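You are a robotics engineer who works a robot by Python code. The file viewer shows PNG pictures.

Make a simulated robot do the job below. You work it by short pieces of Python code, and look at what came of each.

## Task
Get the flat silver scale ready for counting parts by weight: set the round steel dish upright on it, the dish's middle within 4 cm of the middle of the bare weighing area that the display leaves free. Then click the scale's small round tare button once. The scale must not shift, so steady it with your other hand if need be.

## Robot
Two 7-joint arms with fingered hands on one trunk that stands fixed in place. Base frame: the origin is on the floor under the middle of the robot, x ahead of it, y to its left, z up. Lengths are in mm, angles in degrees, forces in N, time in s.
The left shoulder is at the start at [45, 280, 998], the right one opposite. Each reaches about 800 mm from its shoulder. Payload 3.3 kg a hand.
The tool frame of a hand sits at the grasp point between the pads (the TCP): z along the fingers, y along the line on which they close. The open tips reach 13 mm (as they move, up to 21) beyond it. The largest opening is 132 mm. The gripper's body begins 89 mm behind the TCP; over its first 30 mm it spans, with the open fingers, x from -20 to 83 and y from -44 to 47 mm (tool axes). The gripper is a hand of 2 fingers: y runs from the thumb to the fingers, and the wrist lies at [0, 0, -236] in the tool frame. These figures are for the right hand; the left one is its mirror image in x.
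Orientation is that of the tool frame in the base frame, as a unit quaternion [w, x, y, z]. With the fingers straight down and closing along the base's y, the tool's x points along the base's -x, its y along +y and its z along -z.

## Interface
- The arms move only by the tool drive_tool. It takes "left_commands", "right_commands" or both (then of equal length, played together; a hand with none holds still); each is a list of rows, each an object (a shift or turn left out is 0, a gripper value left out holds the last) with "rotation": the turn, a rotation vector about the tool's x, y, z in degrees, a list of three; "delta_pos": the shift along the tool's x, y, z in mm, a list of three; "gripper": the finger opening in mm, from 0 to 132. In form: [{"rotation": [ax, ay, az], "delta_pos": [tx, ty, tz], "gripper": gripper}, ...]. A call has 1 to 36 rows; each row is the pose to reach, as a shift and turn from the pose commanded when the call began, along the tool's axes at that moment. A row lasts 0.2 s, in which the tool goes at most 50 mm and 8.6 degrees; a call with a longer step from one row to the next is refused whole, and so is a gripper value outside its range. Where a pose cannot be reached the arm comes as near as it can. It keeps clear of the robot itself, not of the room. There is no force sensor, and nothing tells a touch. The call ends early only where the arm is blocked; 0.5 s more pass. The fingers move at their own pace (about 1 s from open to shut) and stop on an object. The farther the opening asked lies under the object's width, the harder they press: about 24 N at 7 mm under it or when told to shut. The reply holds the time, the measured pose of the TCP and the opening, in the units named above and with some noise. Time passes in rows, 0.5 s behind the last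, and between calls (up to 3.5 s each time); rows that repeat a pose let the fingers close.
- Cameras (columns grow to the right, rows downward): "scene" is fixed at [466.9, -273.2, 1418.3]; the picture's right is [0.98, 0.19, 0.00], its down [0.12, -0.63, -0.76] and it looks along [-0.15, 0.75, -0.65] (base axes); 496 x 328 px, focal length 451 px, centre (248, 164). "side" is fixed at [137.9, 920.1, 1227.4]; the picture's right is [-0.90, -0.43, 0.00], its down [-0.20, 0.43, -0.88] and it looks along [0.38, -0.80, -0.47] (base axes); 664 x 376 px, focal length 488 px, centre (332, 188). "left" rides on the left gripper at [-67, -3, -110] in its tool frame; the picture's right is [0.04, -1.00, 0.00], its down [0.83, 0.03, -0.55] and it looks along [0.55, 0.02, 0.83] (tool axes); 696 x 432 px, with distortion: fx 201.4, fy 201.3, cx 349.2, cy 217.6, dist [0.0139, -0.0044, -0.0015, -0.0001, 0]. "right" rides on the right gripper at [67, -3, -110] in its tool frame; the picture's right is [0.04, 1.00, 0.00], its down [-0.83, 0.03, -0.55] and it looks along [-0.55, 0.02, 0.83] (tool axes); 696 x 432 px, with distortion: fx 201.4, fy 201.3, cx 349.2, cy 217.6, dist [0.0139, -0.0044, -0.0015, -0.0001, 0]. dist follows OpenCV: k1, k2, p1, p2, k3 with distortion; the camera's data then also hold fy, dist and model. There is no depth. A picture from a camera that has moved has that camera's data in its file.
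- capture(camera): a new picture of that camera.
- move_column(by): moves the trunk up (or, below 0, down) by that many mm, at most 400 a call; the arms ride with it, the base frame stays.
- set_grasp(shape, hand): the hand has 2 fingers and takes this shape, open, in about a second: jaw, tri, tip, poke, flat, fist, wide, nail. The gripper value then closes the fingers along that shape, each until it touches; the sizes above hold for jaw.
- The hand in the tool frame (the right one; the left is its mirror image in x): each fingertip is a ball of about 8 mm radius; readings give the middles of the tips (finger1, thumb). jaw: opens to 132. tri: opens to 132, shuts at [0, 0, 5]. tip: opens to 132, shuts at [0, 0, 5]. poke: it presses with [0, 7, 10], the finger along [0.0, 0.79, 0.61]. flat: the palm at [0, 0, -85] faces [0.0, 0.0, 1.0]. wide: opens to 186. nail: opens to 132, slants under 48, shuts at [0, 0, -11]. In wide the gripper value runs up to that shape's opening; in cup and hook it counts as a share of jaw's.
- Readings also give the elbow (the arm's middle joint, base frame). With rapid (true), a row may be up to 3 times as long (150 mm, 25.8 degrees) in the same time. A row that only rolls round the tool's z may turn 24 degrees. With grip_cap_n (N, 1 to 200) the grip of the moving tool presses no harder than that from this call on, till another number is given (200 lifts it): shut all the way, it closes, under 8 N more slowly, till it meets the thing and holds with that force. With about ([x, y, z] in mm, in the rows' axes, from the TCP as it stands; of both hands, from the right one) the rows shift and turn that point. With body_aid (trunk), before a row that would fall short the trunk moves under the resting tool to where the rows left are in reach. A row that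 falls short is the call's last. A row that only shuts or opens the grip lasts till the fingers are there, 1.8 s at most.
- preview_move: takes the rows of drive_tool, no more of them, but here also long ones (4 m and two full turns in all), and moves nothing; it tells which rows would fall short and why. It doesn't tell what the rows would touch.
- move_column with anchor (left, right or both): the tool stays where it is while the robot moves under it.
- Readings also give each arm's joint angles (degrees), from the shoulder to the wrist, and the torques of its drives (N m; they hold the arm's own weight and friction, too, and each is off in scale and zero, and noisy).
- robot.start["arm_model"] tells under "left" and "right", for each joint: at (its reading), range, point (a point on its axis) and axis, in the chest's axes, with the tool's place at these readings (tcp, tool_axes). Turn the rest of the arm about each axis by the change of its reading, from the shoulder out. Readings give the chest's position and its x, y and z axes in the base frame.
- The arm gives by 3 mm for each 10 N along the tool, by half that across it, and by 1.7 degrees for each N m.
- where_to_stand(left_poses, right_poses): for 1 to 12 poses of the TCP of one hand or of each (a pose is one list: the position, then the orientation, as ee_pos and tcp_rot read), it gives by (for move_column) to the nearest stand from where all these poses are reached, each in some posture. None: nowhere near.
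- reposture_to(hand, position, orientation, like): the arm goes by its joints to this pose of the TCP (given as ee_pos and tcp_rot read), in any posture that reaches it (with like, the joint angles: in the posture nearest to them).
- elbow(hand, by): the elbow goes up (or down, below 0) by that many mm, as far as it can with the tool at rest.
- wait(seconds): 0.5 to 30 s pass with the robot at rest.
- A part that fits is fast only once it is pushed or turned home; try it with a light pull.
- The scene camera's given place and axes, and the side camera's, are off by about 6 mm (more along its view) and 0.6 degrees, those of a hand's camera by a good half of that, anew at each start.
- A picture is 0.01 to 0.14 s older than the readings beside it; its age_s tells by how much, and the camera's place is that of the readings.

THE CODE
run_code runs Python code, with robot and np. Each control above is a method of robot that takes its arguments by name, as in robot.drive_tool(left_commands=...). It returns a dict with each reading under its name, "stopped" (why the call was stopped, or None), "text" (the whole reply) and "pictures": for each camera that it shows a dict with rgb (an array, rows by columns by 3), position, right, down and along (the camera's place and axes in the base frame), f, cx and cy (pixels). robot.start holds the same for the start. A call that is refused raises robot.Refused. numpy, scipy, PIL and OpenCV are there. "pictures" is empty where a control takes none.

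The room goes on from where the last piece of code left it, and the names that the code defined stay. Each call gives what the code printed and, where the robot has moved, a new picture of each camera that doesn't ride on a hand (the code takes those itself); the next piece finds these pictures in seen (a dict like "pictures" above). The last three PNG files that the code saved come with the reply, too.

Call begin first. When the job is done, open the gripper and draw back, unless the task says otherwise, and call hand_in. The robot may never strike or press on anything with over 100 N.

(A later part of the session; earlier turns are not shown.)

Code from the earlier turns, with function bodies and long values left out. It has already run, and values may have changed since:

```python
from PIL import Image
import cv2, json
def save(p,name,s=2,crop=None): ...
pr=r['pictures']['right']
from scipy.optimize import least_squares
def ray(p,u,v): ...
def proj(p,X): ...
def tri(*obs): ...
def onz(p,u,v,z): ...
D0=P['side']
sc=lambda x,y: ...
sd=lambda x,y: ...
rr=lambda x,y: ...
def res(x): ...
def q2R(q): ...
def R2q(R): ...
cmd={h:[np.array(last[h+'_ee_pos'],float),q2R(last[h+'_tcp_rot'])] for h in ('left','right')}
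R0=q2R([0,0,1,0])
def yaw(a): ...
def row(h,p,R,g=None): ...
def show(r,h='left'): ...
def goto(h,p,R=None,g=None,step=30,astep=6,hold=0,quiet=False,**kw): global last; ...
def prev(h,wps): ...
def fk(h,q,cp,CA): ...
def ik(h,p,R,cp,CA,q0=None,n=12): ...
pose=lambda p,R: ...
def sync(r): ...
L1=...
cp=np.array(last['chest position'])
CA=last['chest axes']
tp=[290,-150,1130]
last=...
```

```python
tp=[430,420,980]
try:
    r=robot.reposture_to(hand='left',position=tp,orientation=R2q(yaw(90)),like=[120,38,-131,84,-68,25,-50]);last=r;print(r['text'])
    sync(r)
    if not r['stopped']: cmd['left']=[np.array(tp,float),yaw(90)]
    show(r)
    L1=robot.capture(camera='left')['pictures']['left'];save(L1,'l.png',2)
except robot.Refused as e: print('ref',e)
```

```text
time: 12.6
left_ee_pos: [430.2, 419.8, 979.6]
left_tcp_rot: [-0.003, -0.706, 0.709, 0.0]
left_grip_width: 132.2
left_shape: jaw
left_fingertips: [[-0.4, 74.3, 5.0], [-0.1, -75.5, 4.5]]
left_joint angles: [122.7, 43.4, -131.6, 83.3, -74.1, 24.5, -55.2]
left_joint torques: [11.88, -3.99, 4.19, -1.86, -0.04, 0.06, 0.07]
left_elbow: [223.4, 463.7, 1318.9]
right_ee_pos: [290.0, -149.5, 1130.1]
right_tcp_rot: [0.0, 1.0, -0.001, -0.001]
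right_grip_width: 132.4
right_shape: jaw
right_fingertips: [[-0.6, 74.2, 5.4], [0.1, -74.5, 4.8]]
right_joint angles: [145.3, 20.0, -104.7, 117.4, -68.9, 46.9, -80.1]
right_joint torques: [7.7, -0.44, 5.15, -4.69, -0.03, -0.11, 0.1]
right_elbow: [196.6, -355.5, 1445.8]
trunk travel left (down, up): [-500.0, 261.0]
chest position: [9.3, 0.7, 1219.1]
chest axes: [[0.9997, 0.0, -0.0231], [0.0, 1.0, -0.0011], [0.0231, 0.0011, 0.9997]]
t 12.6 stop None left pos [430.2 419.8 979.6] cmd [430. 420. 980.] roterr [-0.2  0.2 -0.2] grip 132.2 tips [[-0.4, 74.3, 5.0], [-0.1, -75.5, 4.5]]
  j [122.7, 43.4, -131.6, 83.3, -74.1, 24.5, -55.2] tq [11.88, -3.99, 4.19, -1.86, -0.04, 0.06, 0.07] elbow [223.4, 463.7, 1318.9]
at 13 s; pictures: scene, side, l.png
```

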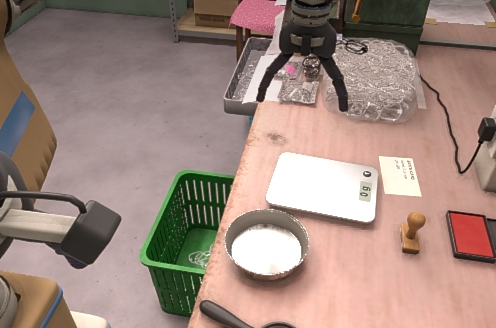

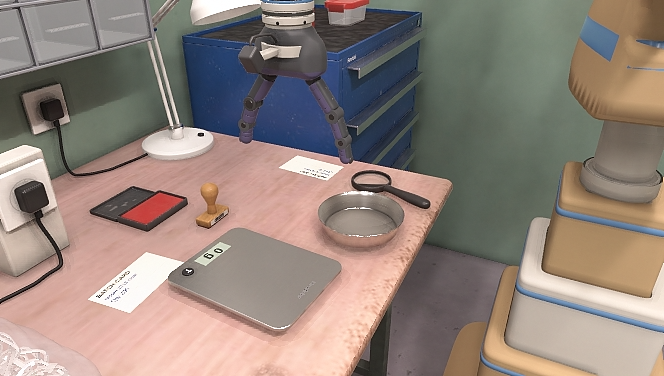

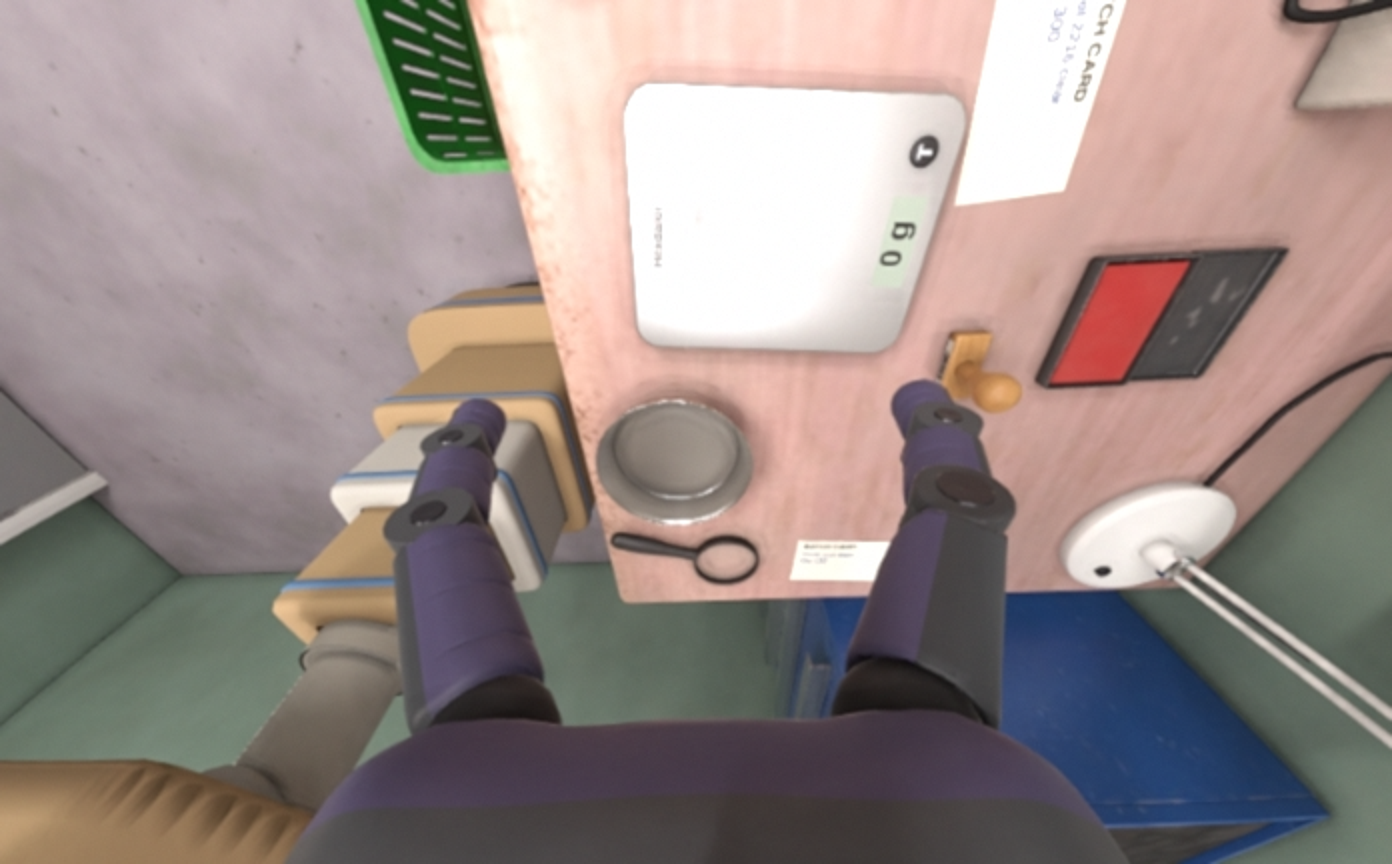

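```python
def cap(c='left'): return robot.capture(camera=c)['pictures'][c]
V=[]
prev('left',[([490,470,860],yaw(90)),([420,500,850],yaw(90)),([510,400,850],yaw(90))])
for i,p in enumerate(([490,470,860],[420,490,850],[510,410,850])):
    r=goto('left',p,yaw(90),hold=2)
    if r['stopped']:break
    V.append(cap());save(V[-1],f'v{i}.png',2)
```

```text
every row is in reach
left fingertips at the last pose, as now bent (base frame): [[436.0, 400.0, 845.0], [585.0, 400.0, 845.0]]
t 14.8 stop None left pos [489.3 471.1 861.4] cmd [490. 470. 860.] roterr [-0.2 -0.2  0.1] grip 132.2 tips [[-0.4, 74.3, 5.0], [-0.1, -75.5, 4.5]]
  j [94.4, 31.1, -131.7, 39.6, -63.8, 31.8, -74.8] tq [15.05, -0.06, 2.09, -2.46, -0.08, 0.01, 0.09] elbow [286.1, 412.0, 1220.9]
t 16.6 stop None left pos [420.2 488.8 850.2] cmd [420. 490. 850.] roterr [-0.2  0.   0.2] grip 132.2 tips [[-0.4, 74.3, 5.0], [-0.1, -75.5, 4.5]]
  j [94.9, 51.9, -117.5, 68.6, -67.6, 11.0, -71.5] tq [11.65, -0.66, 3.73, -1.07, 0.0, 0.04, 0.04] elbow [223.3, 492.6, 1225.5]
t 19.2 stop None left pos [510.7 410.4 850.4] cmd [510. 410. 850.] roterr [-0.2  0.   0.2] grip 132.2 tips [[-0.4, 74.3, 5.0], [-0.1, -75.5, 4.5]]
  j [89.2, 21.5, -125.7, 30.3, -67.7, 29.8, -74.4] tq [15.95, 0.4, 1.43, -2.3, -0.05, 0.1, 0.02] elbow [306.5, 365.6, 1202.2]
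at 19 s; pictures: scene, side, v0.png, v1.png, v2.png
```

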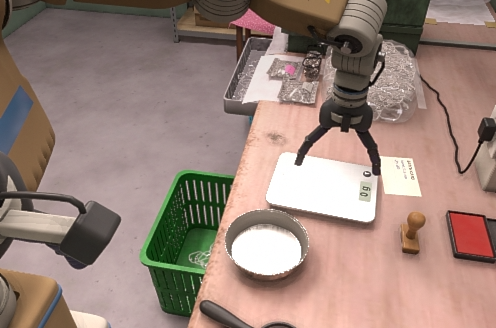

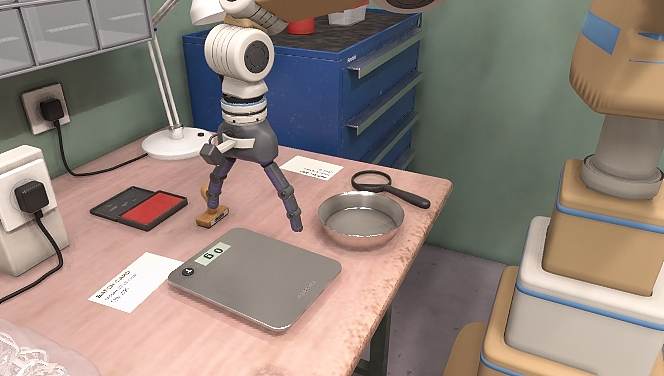

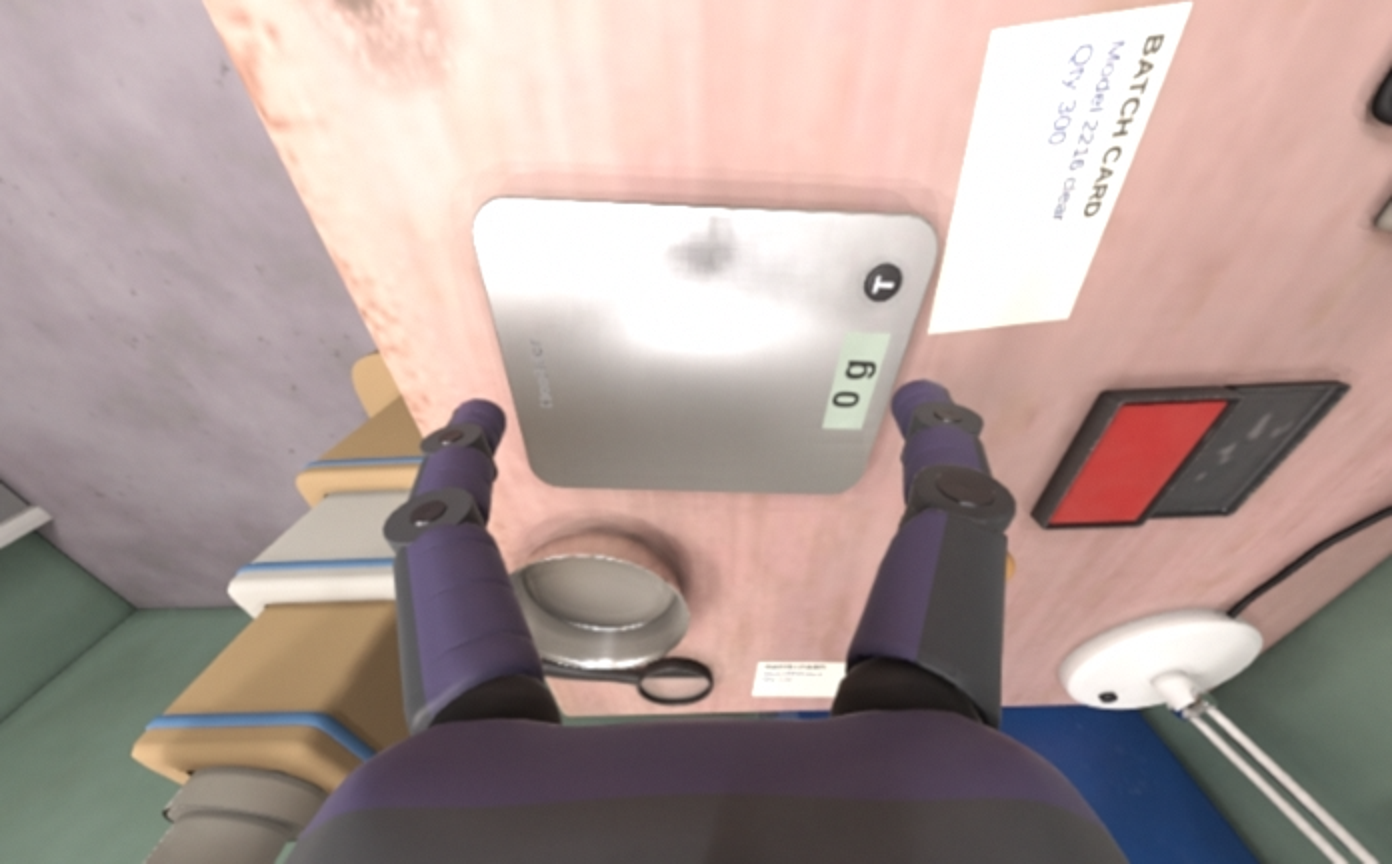

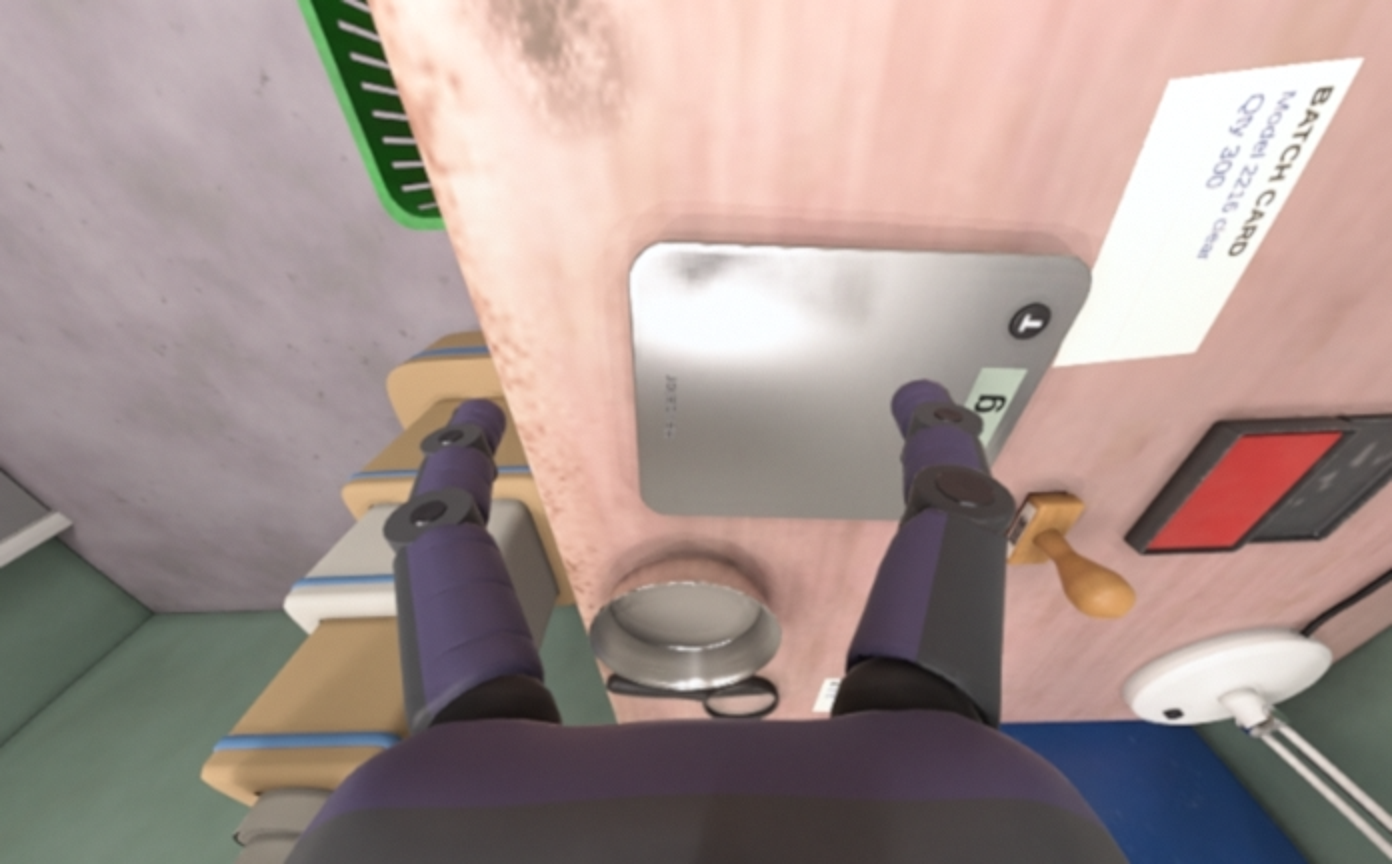

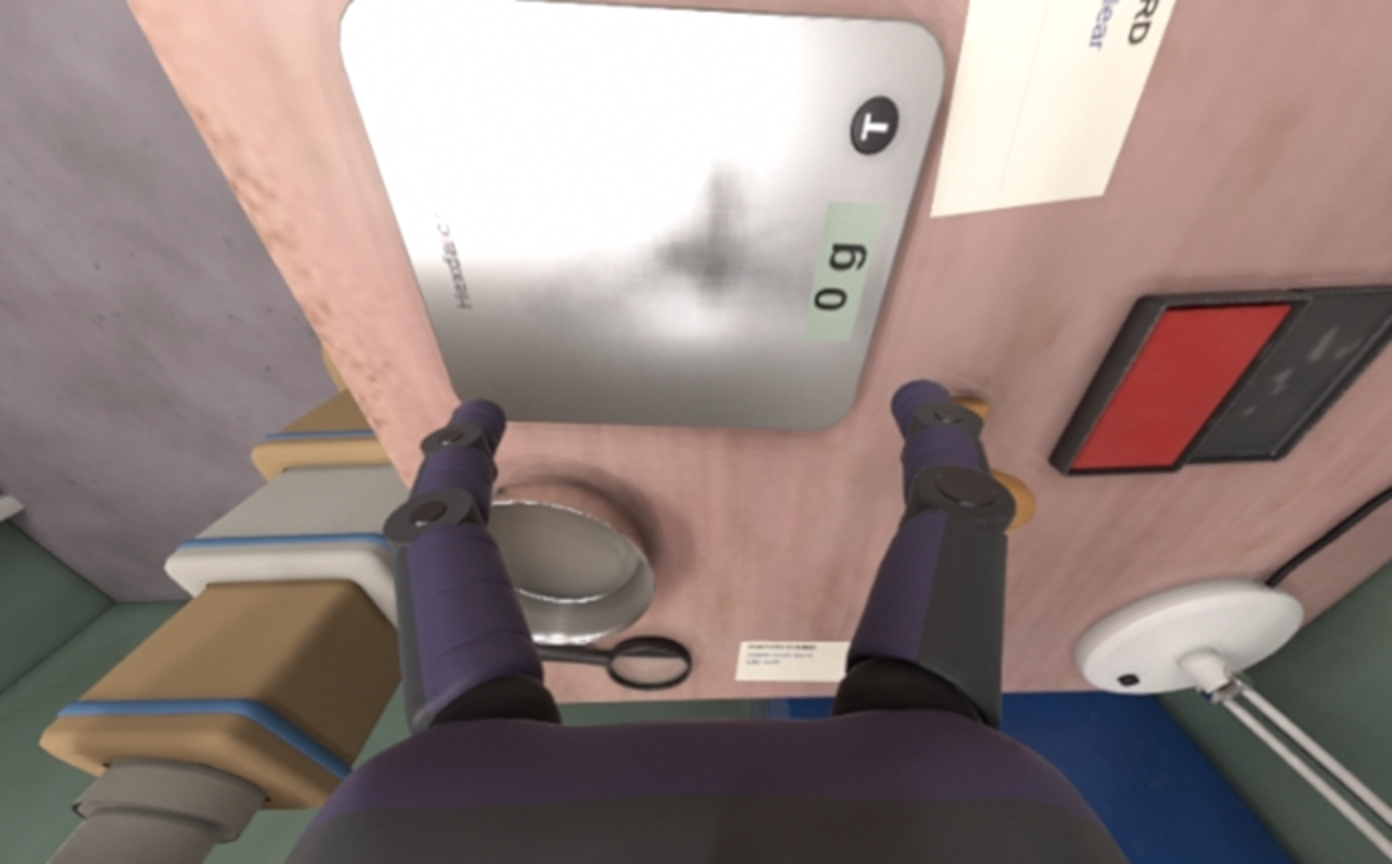

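```python
h2=lambda p,x,y:(p,x/2-.25,y/2-.25)
print('button',tri(h2(L1,924,151),h2(V[0],883,282),h2(V[1],1029,321),h2(V[2],874.5,125)))
print('disp corner',tri(h2(L1,928,197),h2(V[0],891,333),h2(V[1],1028,369),h2(V[2],884,203)))
print('disp corner',tri(h2(V[0],846,332),h2(V[1],981,367),h2(V[2],828,202)))
print('card',tri(h2(L1,955,206),h2(V[0],928,334),h2(V[1],1054,366),h2(V[2],931,217)))
print('card',tri(h2(L1,1065,190),h2(V[0],1069,319),h2(V[1],1195,351),h2(V[2],1104,194)))
for q in [(500,197),(910,214),(935,255),(860,475),(835,493),(555,486),(530,465),(473,235)]: print(onz(*h2(V[0],*q),774))
r=goto('left',[470,380,880],yaw(90))
r=goto('left',[399,251,880],yaw(90),hold=1)
r=robot.set_grasp(shape='wide',hand='left');last=r;show(r)
G1=cap();save(G1,'l.png',2)
```

```text
button (array([580.6, 486.3, 762. ]), [1.4, 1.3, 0.9, 0.8])
disp corner (array([590.4, 460. , 761.9]), [1.6, 1.4, 1.4, 1.2])
disp corner (array([567.4, 461.5, 760.5]), [1.0, 0.8, 1.7])
card (array([621.3, 451.5, 742.5]), [1.6, 1.1, 1.5, 0.9])
card (array([697.6, 457.3, 742.4]), [1.5, 1.5, 0.9, 0.4])
[409.5 530.5 774. ]
[582.2 517.2 774. ]
[597.5 500.4 774. ]
[587.2 373.6 774. ]
[573.8 359.1 774. ]
[394.2 372.6 774. ]
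[383.  390.1 774. ]
[393.2 516.8 774. ]
t 20.7 stop None left pos [469.1 379.4 879.2] cmd [470. 380. 880.] roterr [-0.2  0.   0.2] grip 132.2 tips [[-0.4, 74.3, 5.0], [-0.1, -75.5, 4.5]]
  j [95.9, 35.9, -113.2, 65.9, -72.6, 11.9, -58.8] tq [14.05, -0.37, 3.94, -0.89, 0.05, 0.0, 0.03] elbow [274.0, 428.4, 1240.0]
t 23.0 stop None left pos [399.2 251.5 878.2] cmd [399. 251. 880.] roterr [-0.1  0.1  0.2] grip 132.2 tips [[-0.4, 74.3, 5.0], [-0.1, -75.5, 4.5]]
  j [97.0, 31.2, -110.3, 97.4, -72.2, 2.8, -24.1] tq [12.95, -0.46, 4.78, -0.29, 0.03, 0.04, 0.02] elbow [286.8, 410.1, 1247.3]
t 23.9 stop None left pos [399.2 251.4 878.4] cmd [399. 251. 880.] roterr [-0.2  0.   0.2] grip 186.0 tips [[0.1, 102.3, -11.2], [-0.1, -102.4, -14.4]]
  j [97.0, 31.3, -110.2, 97.5, -72.2, 2.7, -24.1] tq [13.17, 0.02, 4.66, -0.23, -0.03, 0.02, 0.03] elbow [286.8, 410.1, 1247.3]
at 24 s; pictures: scene, side, l.png
```

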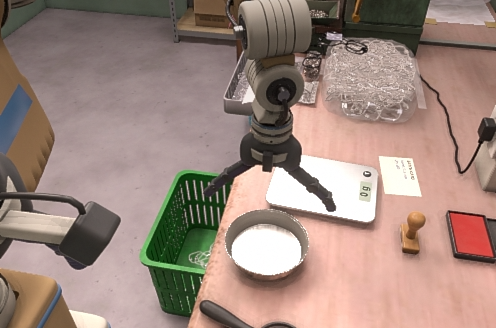

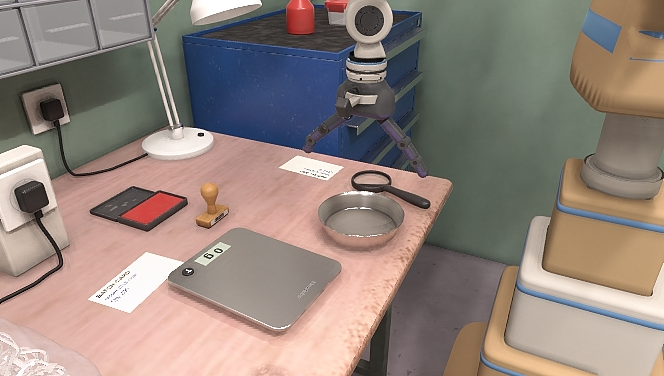

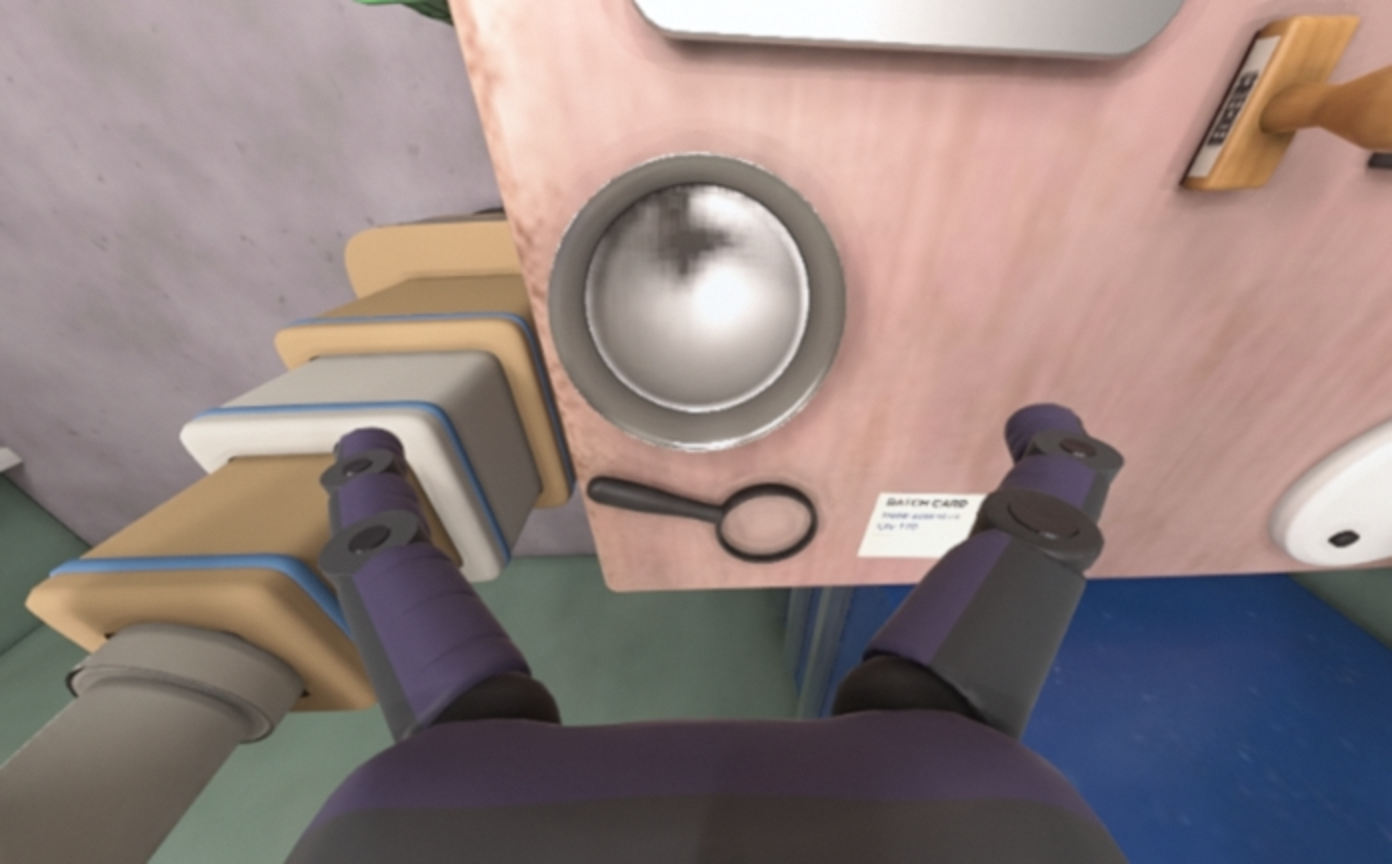

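```python
def tips(r,h='left'):
    return q2R(r[h+'_tcp_rot']).apply(np.array(r[h+'_fingertips']))+np.array(r[h+'_ee_pos'])
def overlay(p,pts,rad=8,half=25,s=8):
    outs=[]
    for X in pts:
        u,v=proj(p,X)[0]
        im=np.array(p['rgb']).astype(np.uint8)
        x0,y0=int(round(u))-half,int(round(v))-half
        c=np.array(Image.fromarray(im).crop((x0,y0,x0+2*half,y0+2*half)).resize((2*half*s,2*half*s),Image.BICUBIC)).copy()
        d=X-p['position'];L=np.linalg.norm(d);d=d/L;a=np.cross(d,[0.3,0.2,1]);a/=np.linalg.norm(a);b=np.cross(d,a)
        t=np.linspace(0,2*np.pi,40)[:,None]
        for uu,vv in np.r_[proj(p,X+rad*(np.cos(t)*a+np.sin(t)*b)),[[u,v]]]:
            cv2.circle(c,(int((uu-x0+.5)*s),int((vv-y0+.5)*s)),1,(0,255,0),-1)
        outs.append(c)
    return np.hstack(outs)
T=tips(last);print(T)
Sa=cap('scene');Da=cap('side');Ta=T
Image.fromarray(np.vstack([overlay(G1,T,half=32,s=6),overlay(Sa,T,half=16,s=12),overlay(Da,T,half=16,s=12)])).save('o.png')
```

```text
[[296.9 251.  889.6]
 [501.6 251.8 892.8]]
at 24 s; pictures: o.png
```

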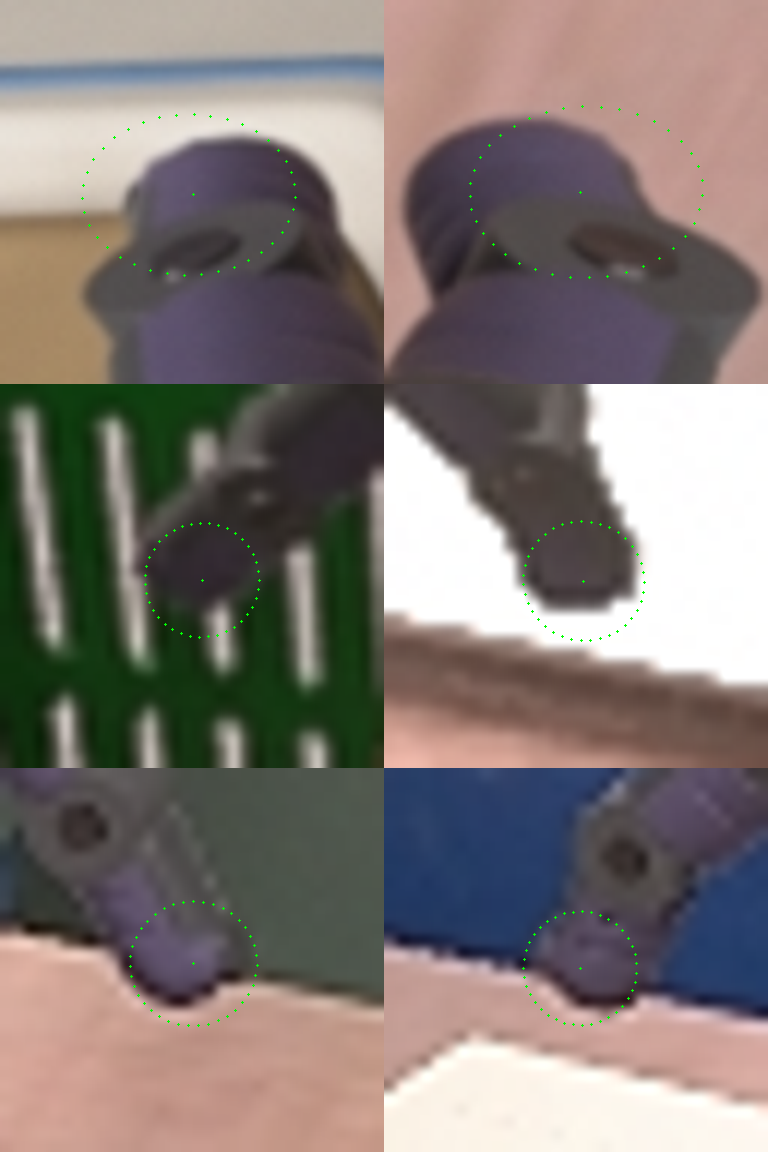

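```python
rimG=[(549,300),(575,220),(630,170),(700,153),(770,172),(822,222),(846,298),(825,375),(770,430),(700,450),(630,432),(572,375)]
rimL=[(598,458),(620,417),(675,399),(730,416),(752,460),(730,505),(675,524),(620,505)]
rimV=[(591,638),(620,598),(685,581),(750,597),(781,635),(750,673),(685,690),(620,674)]
obs=[h2(G1,*q) for q in rimG]+[h2(L1,*q) for q in rimL]+[h2(V[1],*q) for q in rimV]
f=least_squares(res,[399,250,790,70]);print(f.x,f.fun)
r=goto('left',[399,251,880],g=148,hold=4)
Sb=cap('scene');Db=cap('side');Tb=tips(r);G2=cap()
save(Db,'side.png',6,(290,70,450,260))
Image.fromarray(np.vstack([overlay(G2,Tb,half=32,s=6),overlay(Sb,Tb,half=16,s=12),overlay(Db,Tb,half=16,s=12)])).save('o.png')
```

```text
[398.5 247.7 787.6  74. ] [-0.2 -1.1 -0.9 -0.6 -0.5 -0.5  0.2 -0.1  0.4  1.3 -0.  -1.3 -0.3  0.5
  1.7  2.5 -1.8 -3.4 -0.1  1.  -1.1 -1.5  2.   0.7  0.7 -2.   3.5  0.7]
t 25.9 stop None left pos [399.2 251.4 878.3] cmd [399. 251. 880.] roterr [-0.2  0.   0.2] grip 148.0 tips [[-0.7, 82.9, -0.2], [0.0, -82.7, 0.4]]
  j [97.0, 31.3, -110.2, 97.5, -72.2, 2.7, -24.1] tq [13.05, -0.07, 4.67, -0.17, -0.01, 0.03, 0.04] elbow [286.8, 410.1, 1247.3]
at 26 s; pictures: scene, side, side.png, o.png
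```

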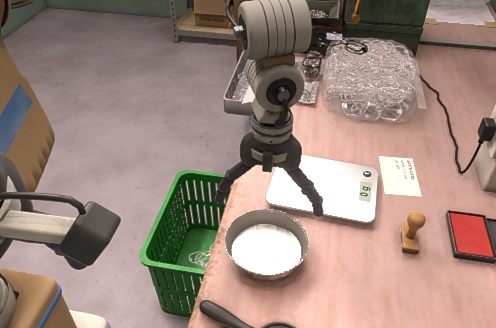

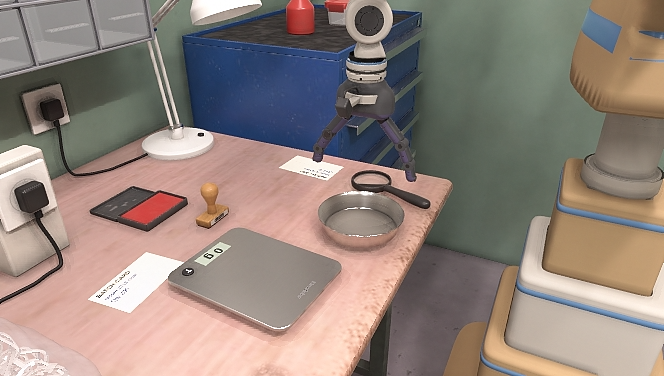

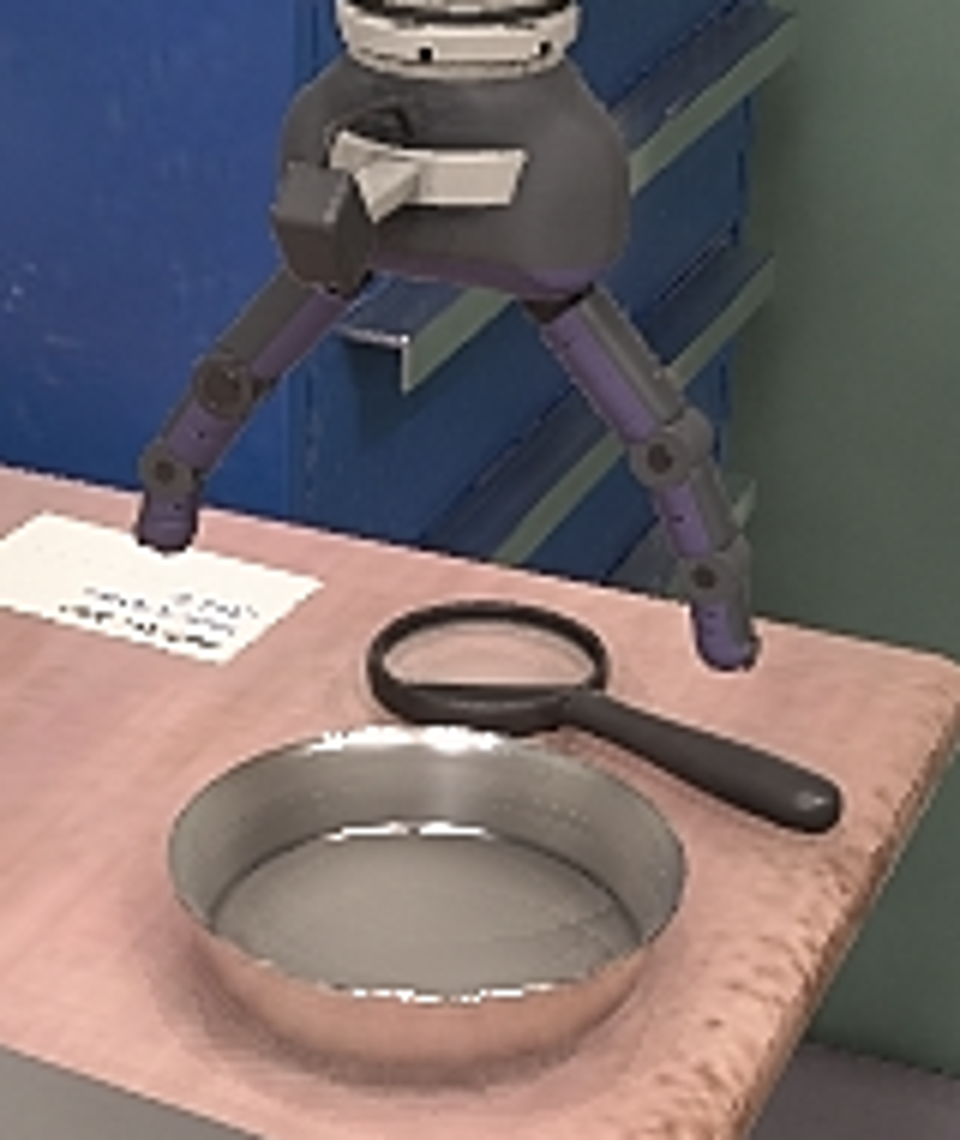

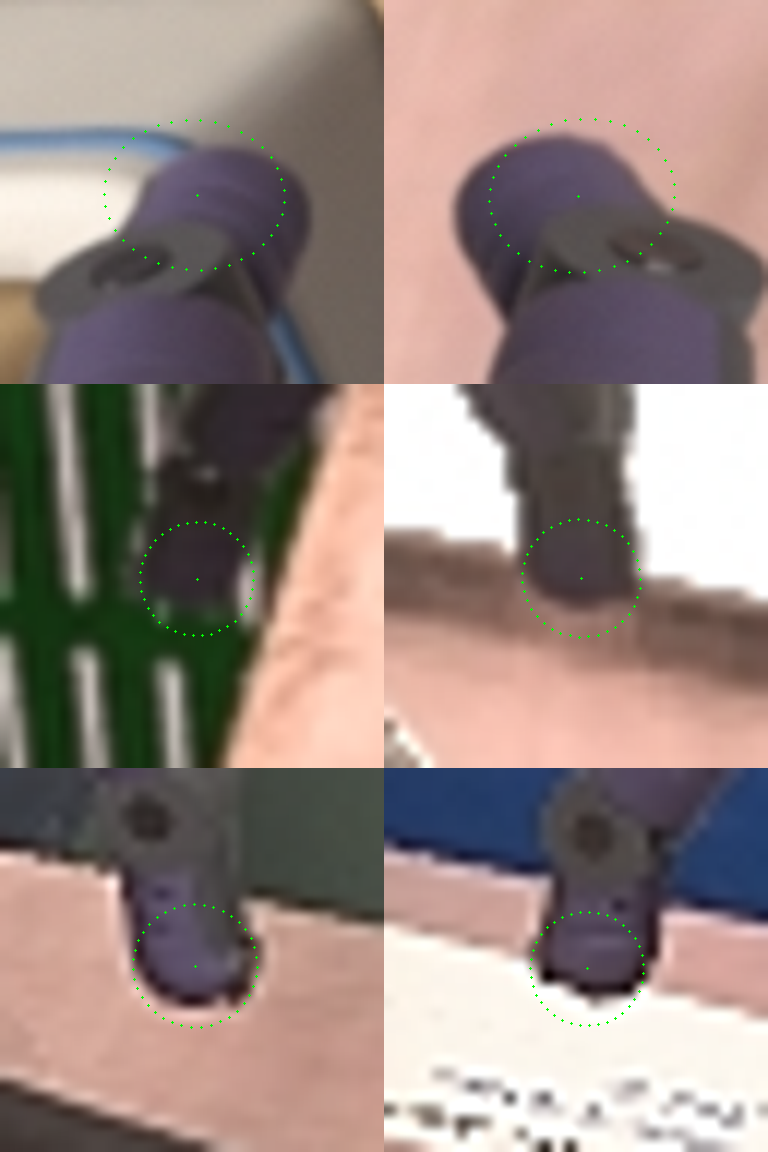

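```python
r=goto('left',[399,249.5,830],g=182,hold=2)
r=goto('left',[399,249.5,780],g=182,step=15,hold=1)
G3=cap();save(G3,'l.png',2)
save(cap('side'),'side.png',6,(280,130,450,270));save(cap('scene'),'scene.png',6,(190,170,350,300))
```

```text
t 26.8 stop None left pos [400.  250.3 828.9] cmd [399.  249.5 830. ] roterr [-0.1  0.1  0.2] grip 182.2 tips [[0.9, 99.0, -9.8], [-0.7, -100.2, -12.6]]
  j [90.9, 29.3, -113.4, 92.4, -66.4, -1.2, -26.9] tq [13.11, 0.54, 4.44, 0.15, 0.06, -0.06, 0.08] elbow [290.3, 402.4, 1217.9]
t 28.6 stop None left pos [400.  249.3 779.5] cmd [399.  249.5 780. ] roterr [-0.2  0.   0.2] grip 182.1 tips [[0.9, 99.0, -9.8], [-0.7, -100.2, -12.6]]
  j [84.4, 27.0, -115.4, 85.5, -61.0, -3.9, -30.9] tq [13.65, -0.13, 4.28, 0.02, -0.07, 0.04, 0.07] elbow [293.2, 385.8, 1187.3]
at 29 s; pictures: scene, side, l.png, side.png, scene.png
```

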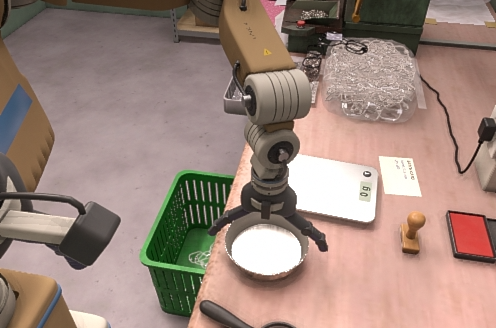

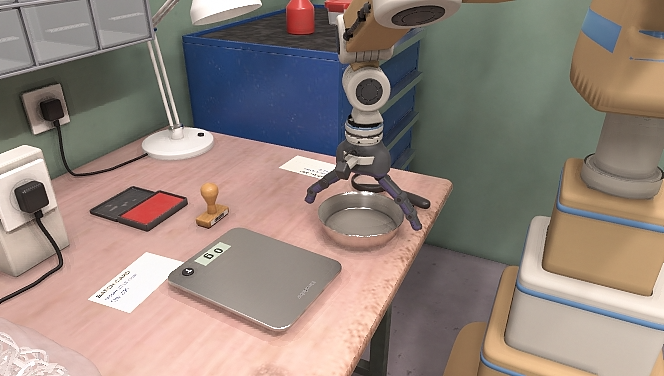

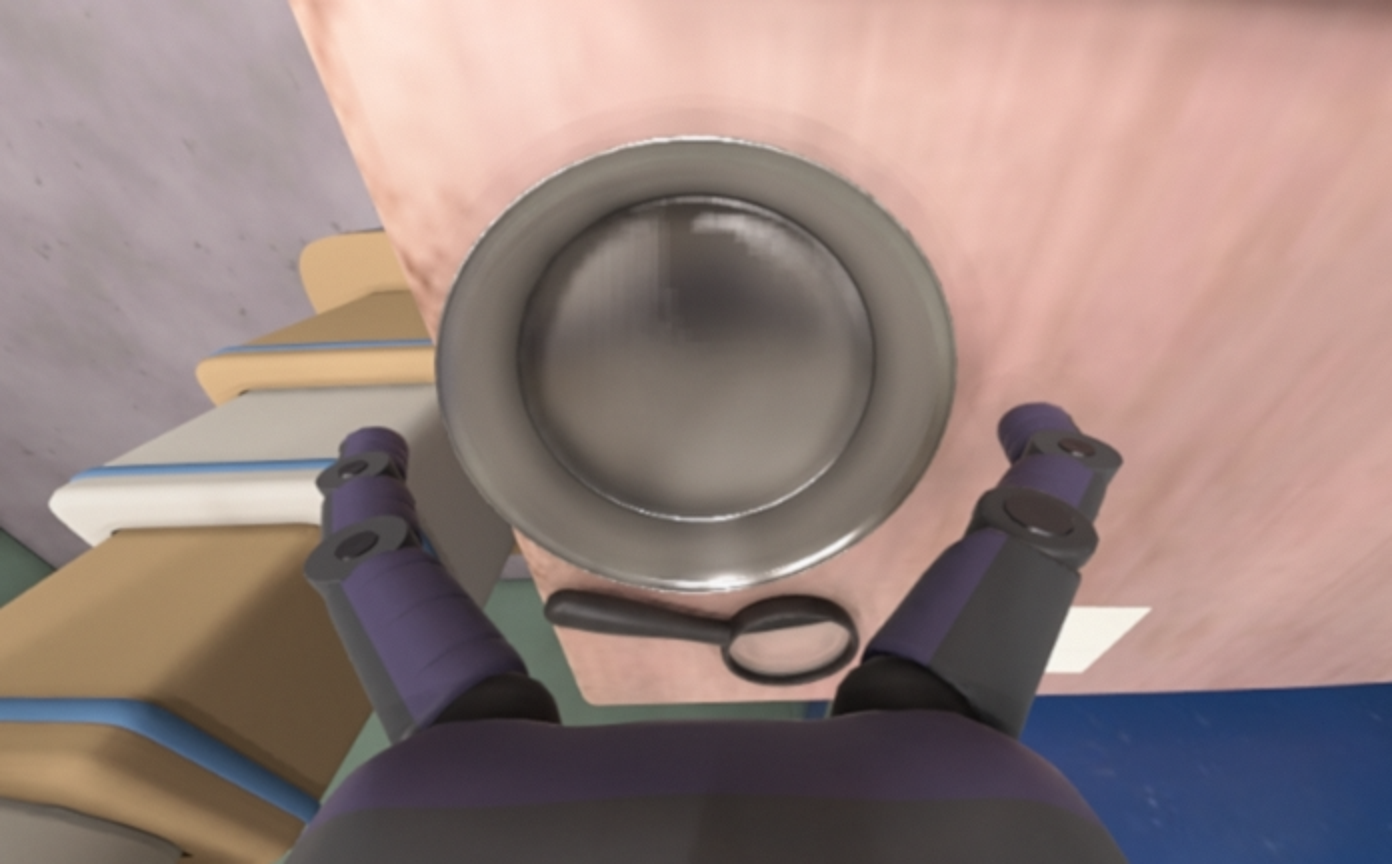

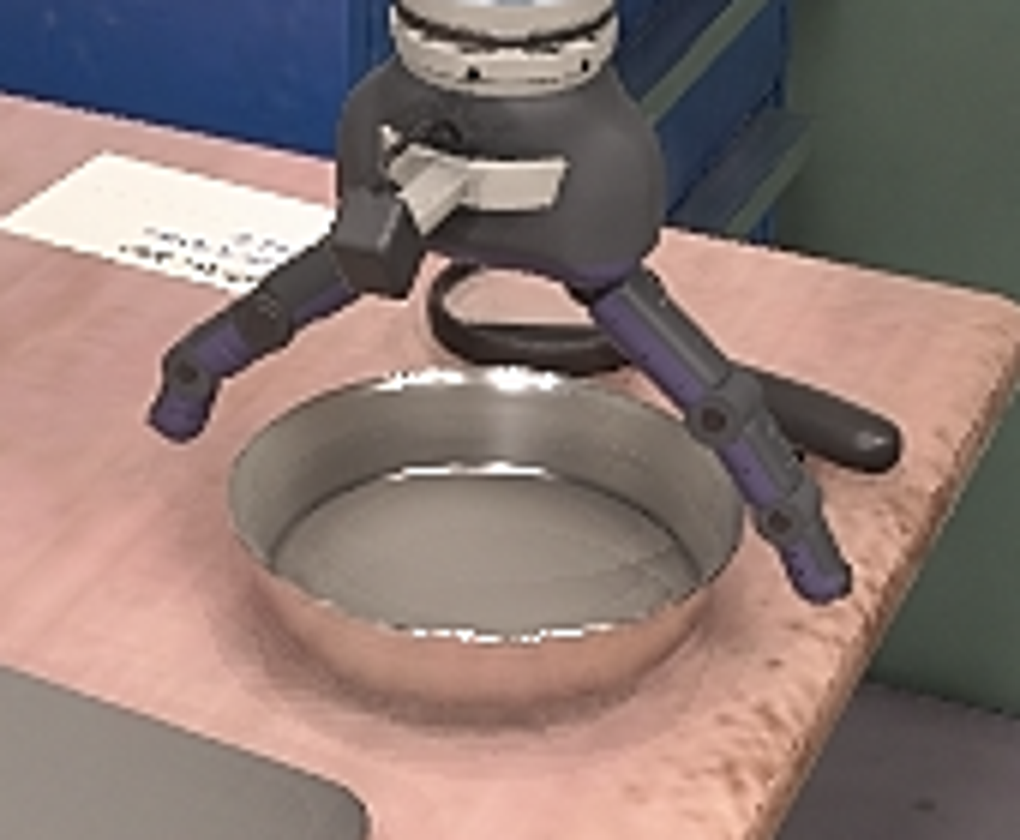

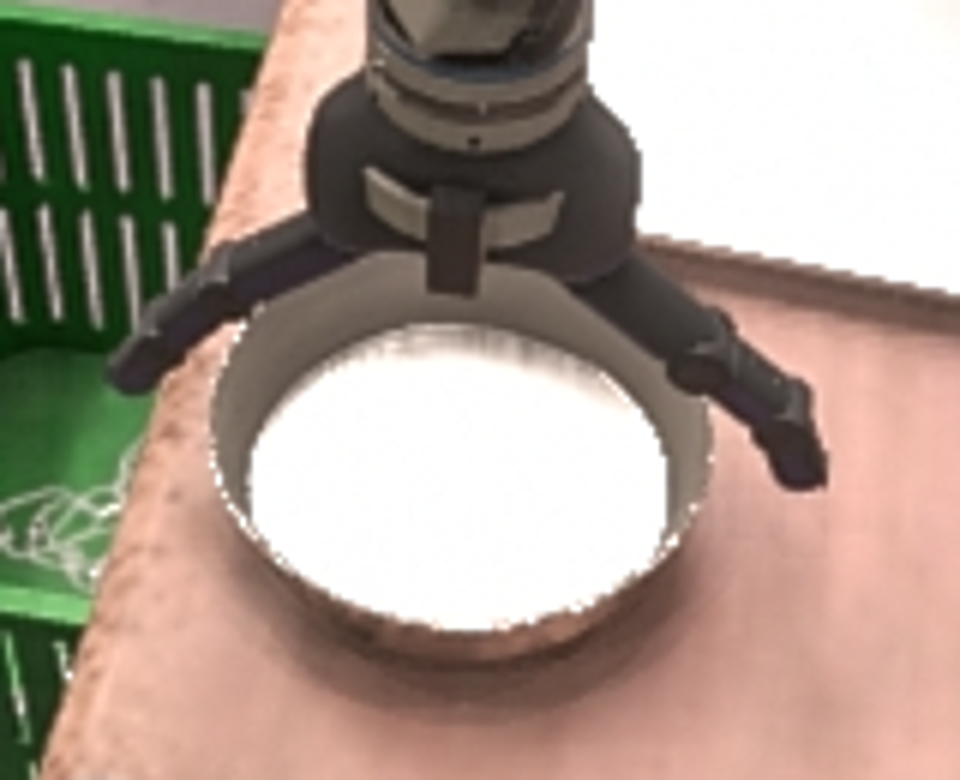

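```python
rimG3=[(436,370),(460,275),(530,190),(620,146),(700,136),(790,153),(870,197),(935,280),(956,370),(935,460),(880,527),(800,572),(710,591),(620,580),(520,530),(460,455)]
obs=[h2(G1,*q) for q in rimG]+[h2(G3,*q) for q in rimG3]
f=least_squares(res,[399,250,790,70]);print(f.x,f.fun)
botG3=[(517,360),(560,255),(630,205),(695,194),(770,210),(835,255),(875,355),(845,450),(780,503),(700,521),(620,505),(550,450)]
botG1=[(586,298),(620,215),(695,183),(775,215),(810,298),(775,380),(700,411),(620,380)]
obs=[h2(G1,*q) for q in botG1]+[h2(G3,*q) for q in botG3]
f2=least_squares(res,[399,250,750,60]);print(f2.x,f2.fun)
```

```text
[398.4 247.2 787.7  73.8] [ 0.1 -0.5 -0.2  0.1  0.2  0.1  0.5 -0.1  0.2  1.  -0.3 -1.3  0.8 -0.
  0.2  0.3  0.2 -0.1 -0.4 -0.8 -0.4  0.4  0.2 -0.6 -0.  -0.3  0.4  0.3]
[398.1 246.1 757.8  63.5] [-0.8 -0.2  0.3  0.3  0.5  0.3 -0.1 -0.   0.6 -0.2  0.4  0.2 -0.3 -0.3
 -0.6 -0.3  0.  -0.   0.1  0.1]
at 29 s; pictures: none, as the robot has not moved
```

```python
r=goto('left',[398,248.3,778],g=165,hold=2)
r=goto('left',[398,248.3,778],g=154,hold=1)
r=goto('left',[398,248.3,778],g=130,hold=4,grip_cap_n=12)
G4=cap();save(G4,'l.png',2)
save(cap('side'),'side.png',6,(280,130,450,270));save(cap('scene'),'scene.png',6,(190,170,350,300))
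```

```text
t 29.7 stop None left pos [398.8 248.1 777.2] cmd [398.  248.3 778. ] roterr [-0.2  0.   0.2] grip 162.3 tips [[-0.3, 87.5, -3.7], [1.2, -89.6, -4.5]]
  j [84.0, 26.8, -115.4, 85.4, -60.8, -4.2, -30.8] tq [13.6, 0.8, 4.18, 0.24, -0.01, 0.0, 0.04] elbow [291.3, 387.8, 1186.3]
t 30.8 stop None left pos [398.7 248.1 777.2] cmd [398.  248.3 778. ] roterr [-0.1  0.1  0.2] grip 150.8 tips [[-0.3, 85.9, -1.8], [0.0, -86.8, -2.5]]
  j [84.0, 26.8, -115.4, 85.4, -60.9, -4.2, -30.8] tq [13.3, 0.46, 4.2, 0.31, 0.0, 0.01, 0.02] elbow [291.3, 387.8, 1186.3]
t 32.3 stop None left pos [399.  248.1 777.4] cmd [398.  248.3 778. ] roterr [-0.2 -0.1  0.2] grip 150.1 tips [[0.3, 78.7, 1.1], [-0.6, -81.0, 0.0]]
  j [84.0, 26.8, -115.4, 85.5, -60.8, -4.2, -30.8] tq [12.9, 0.14, 3.96, 0.23, -0.13, 0.12, 0.02] elbow [291.3, 387.8, 1186.3]
at 32 s; pictures: scene, side, l.png, side.png, scene.png
```

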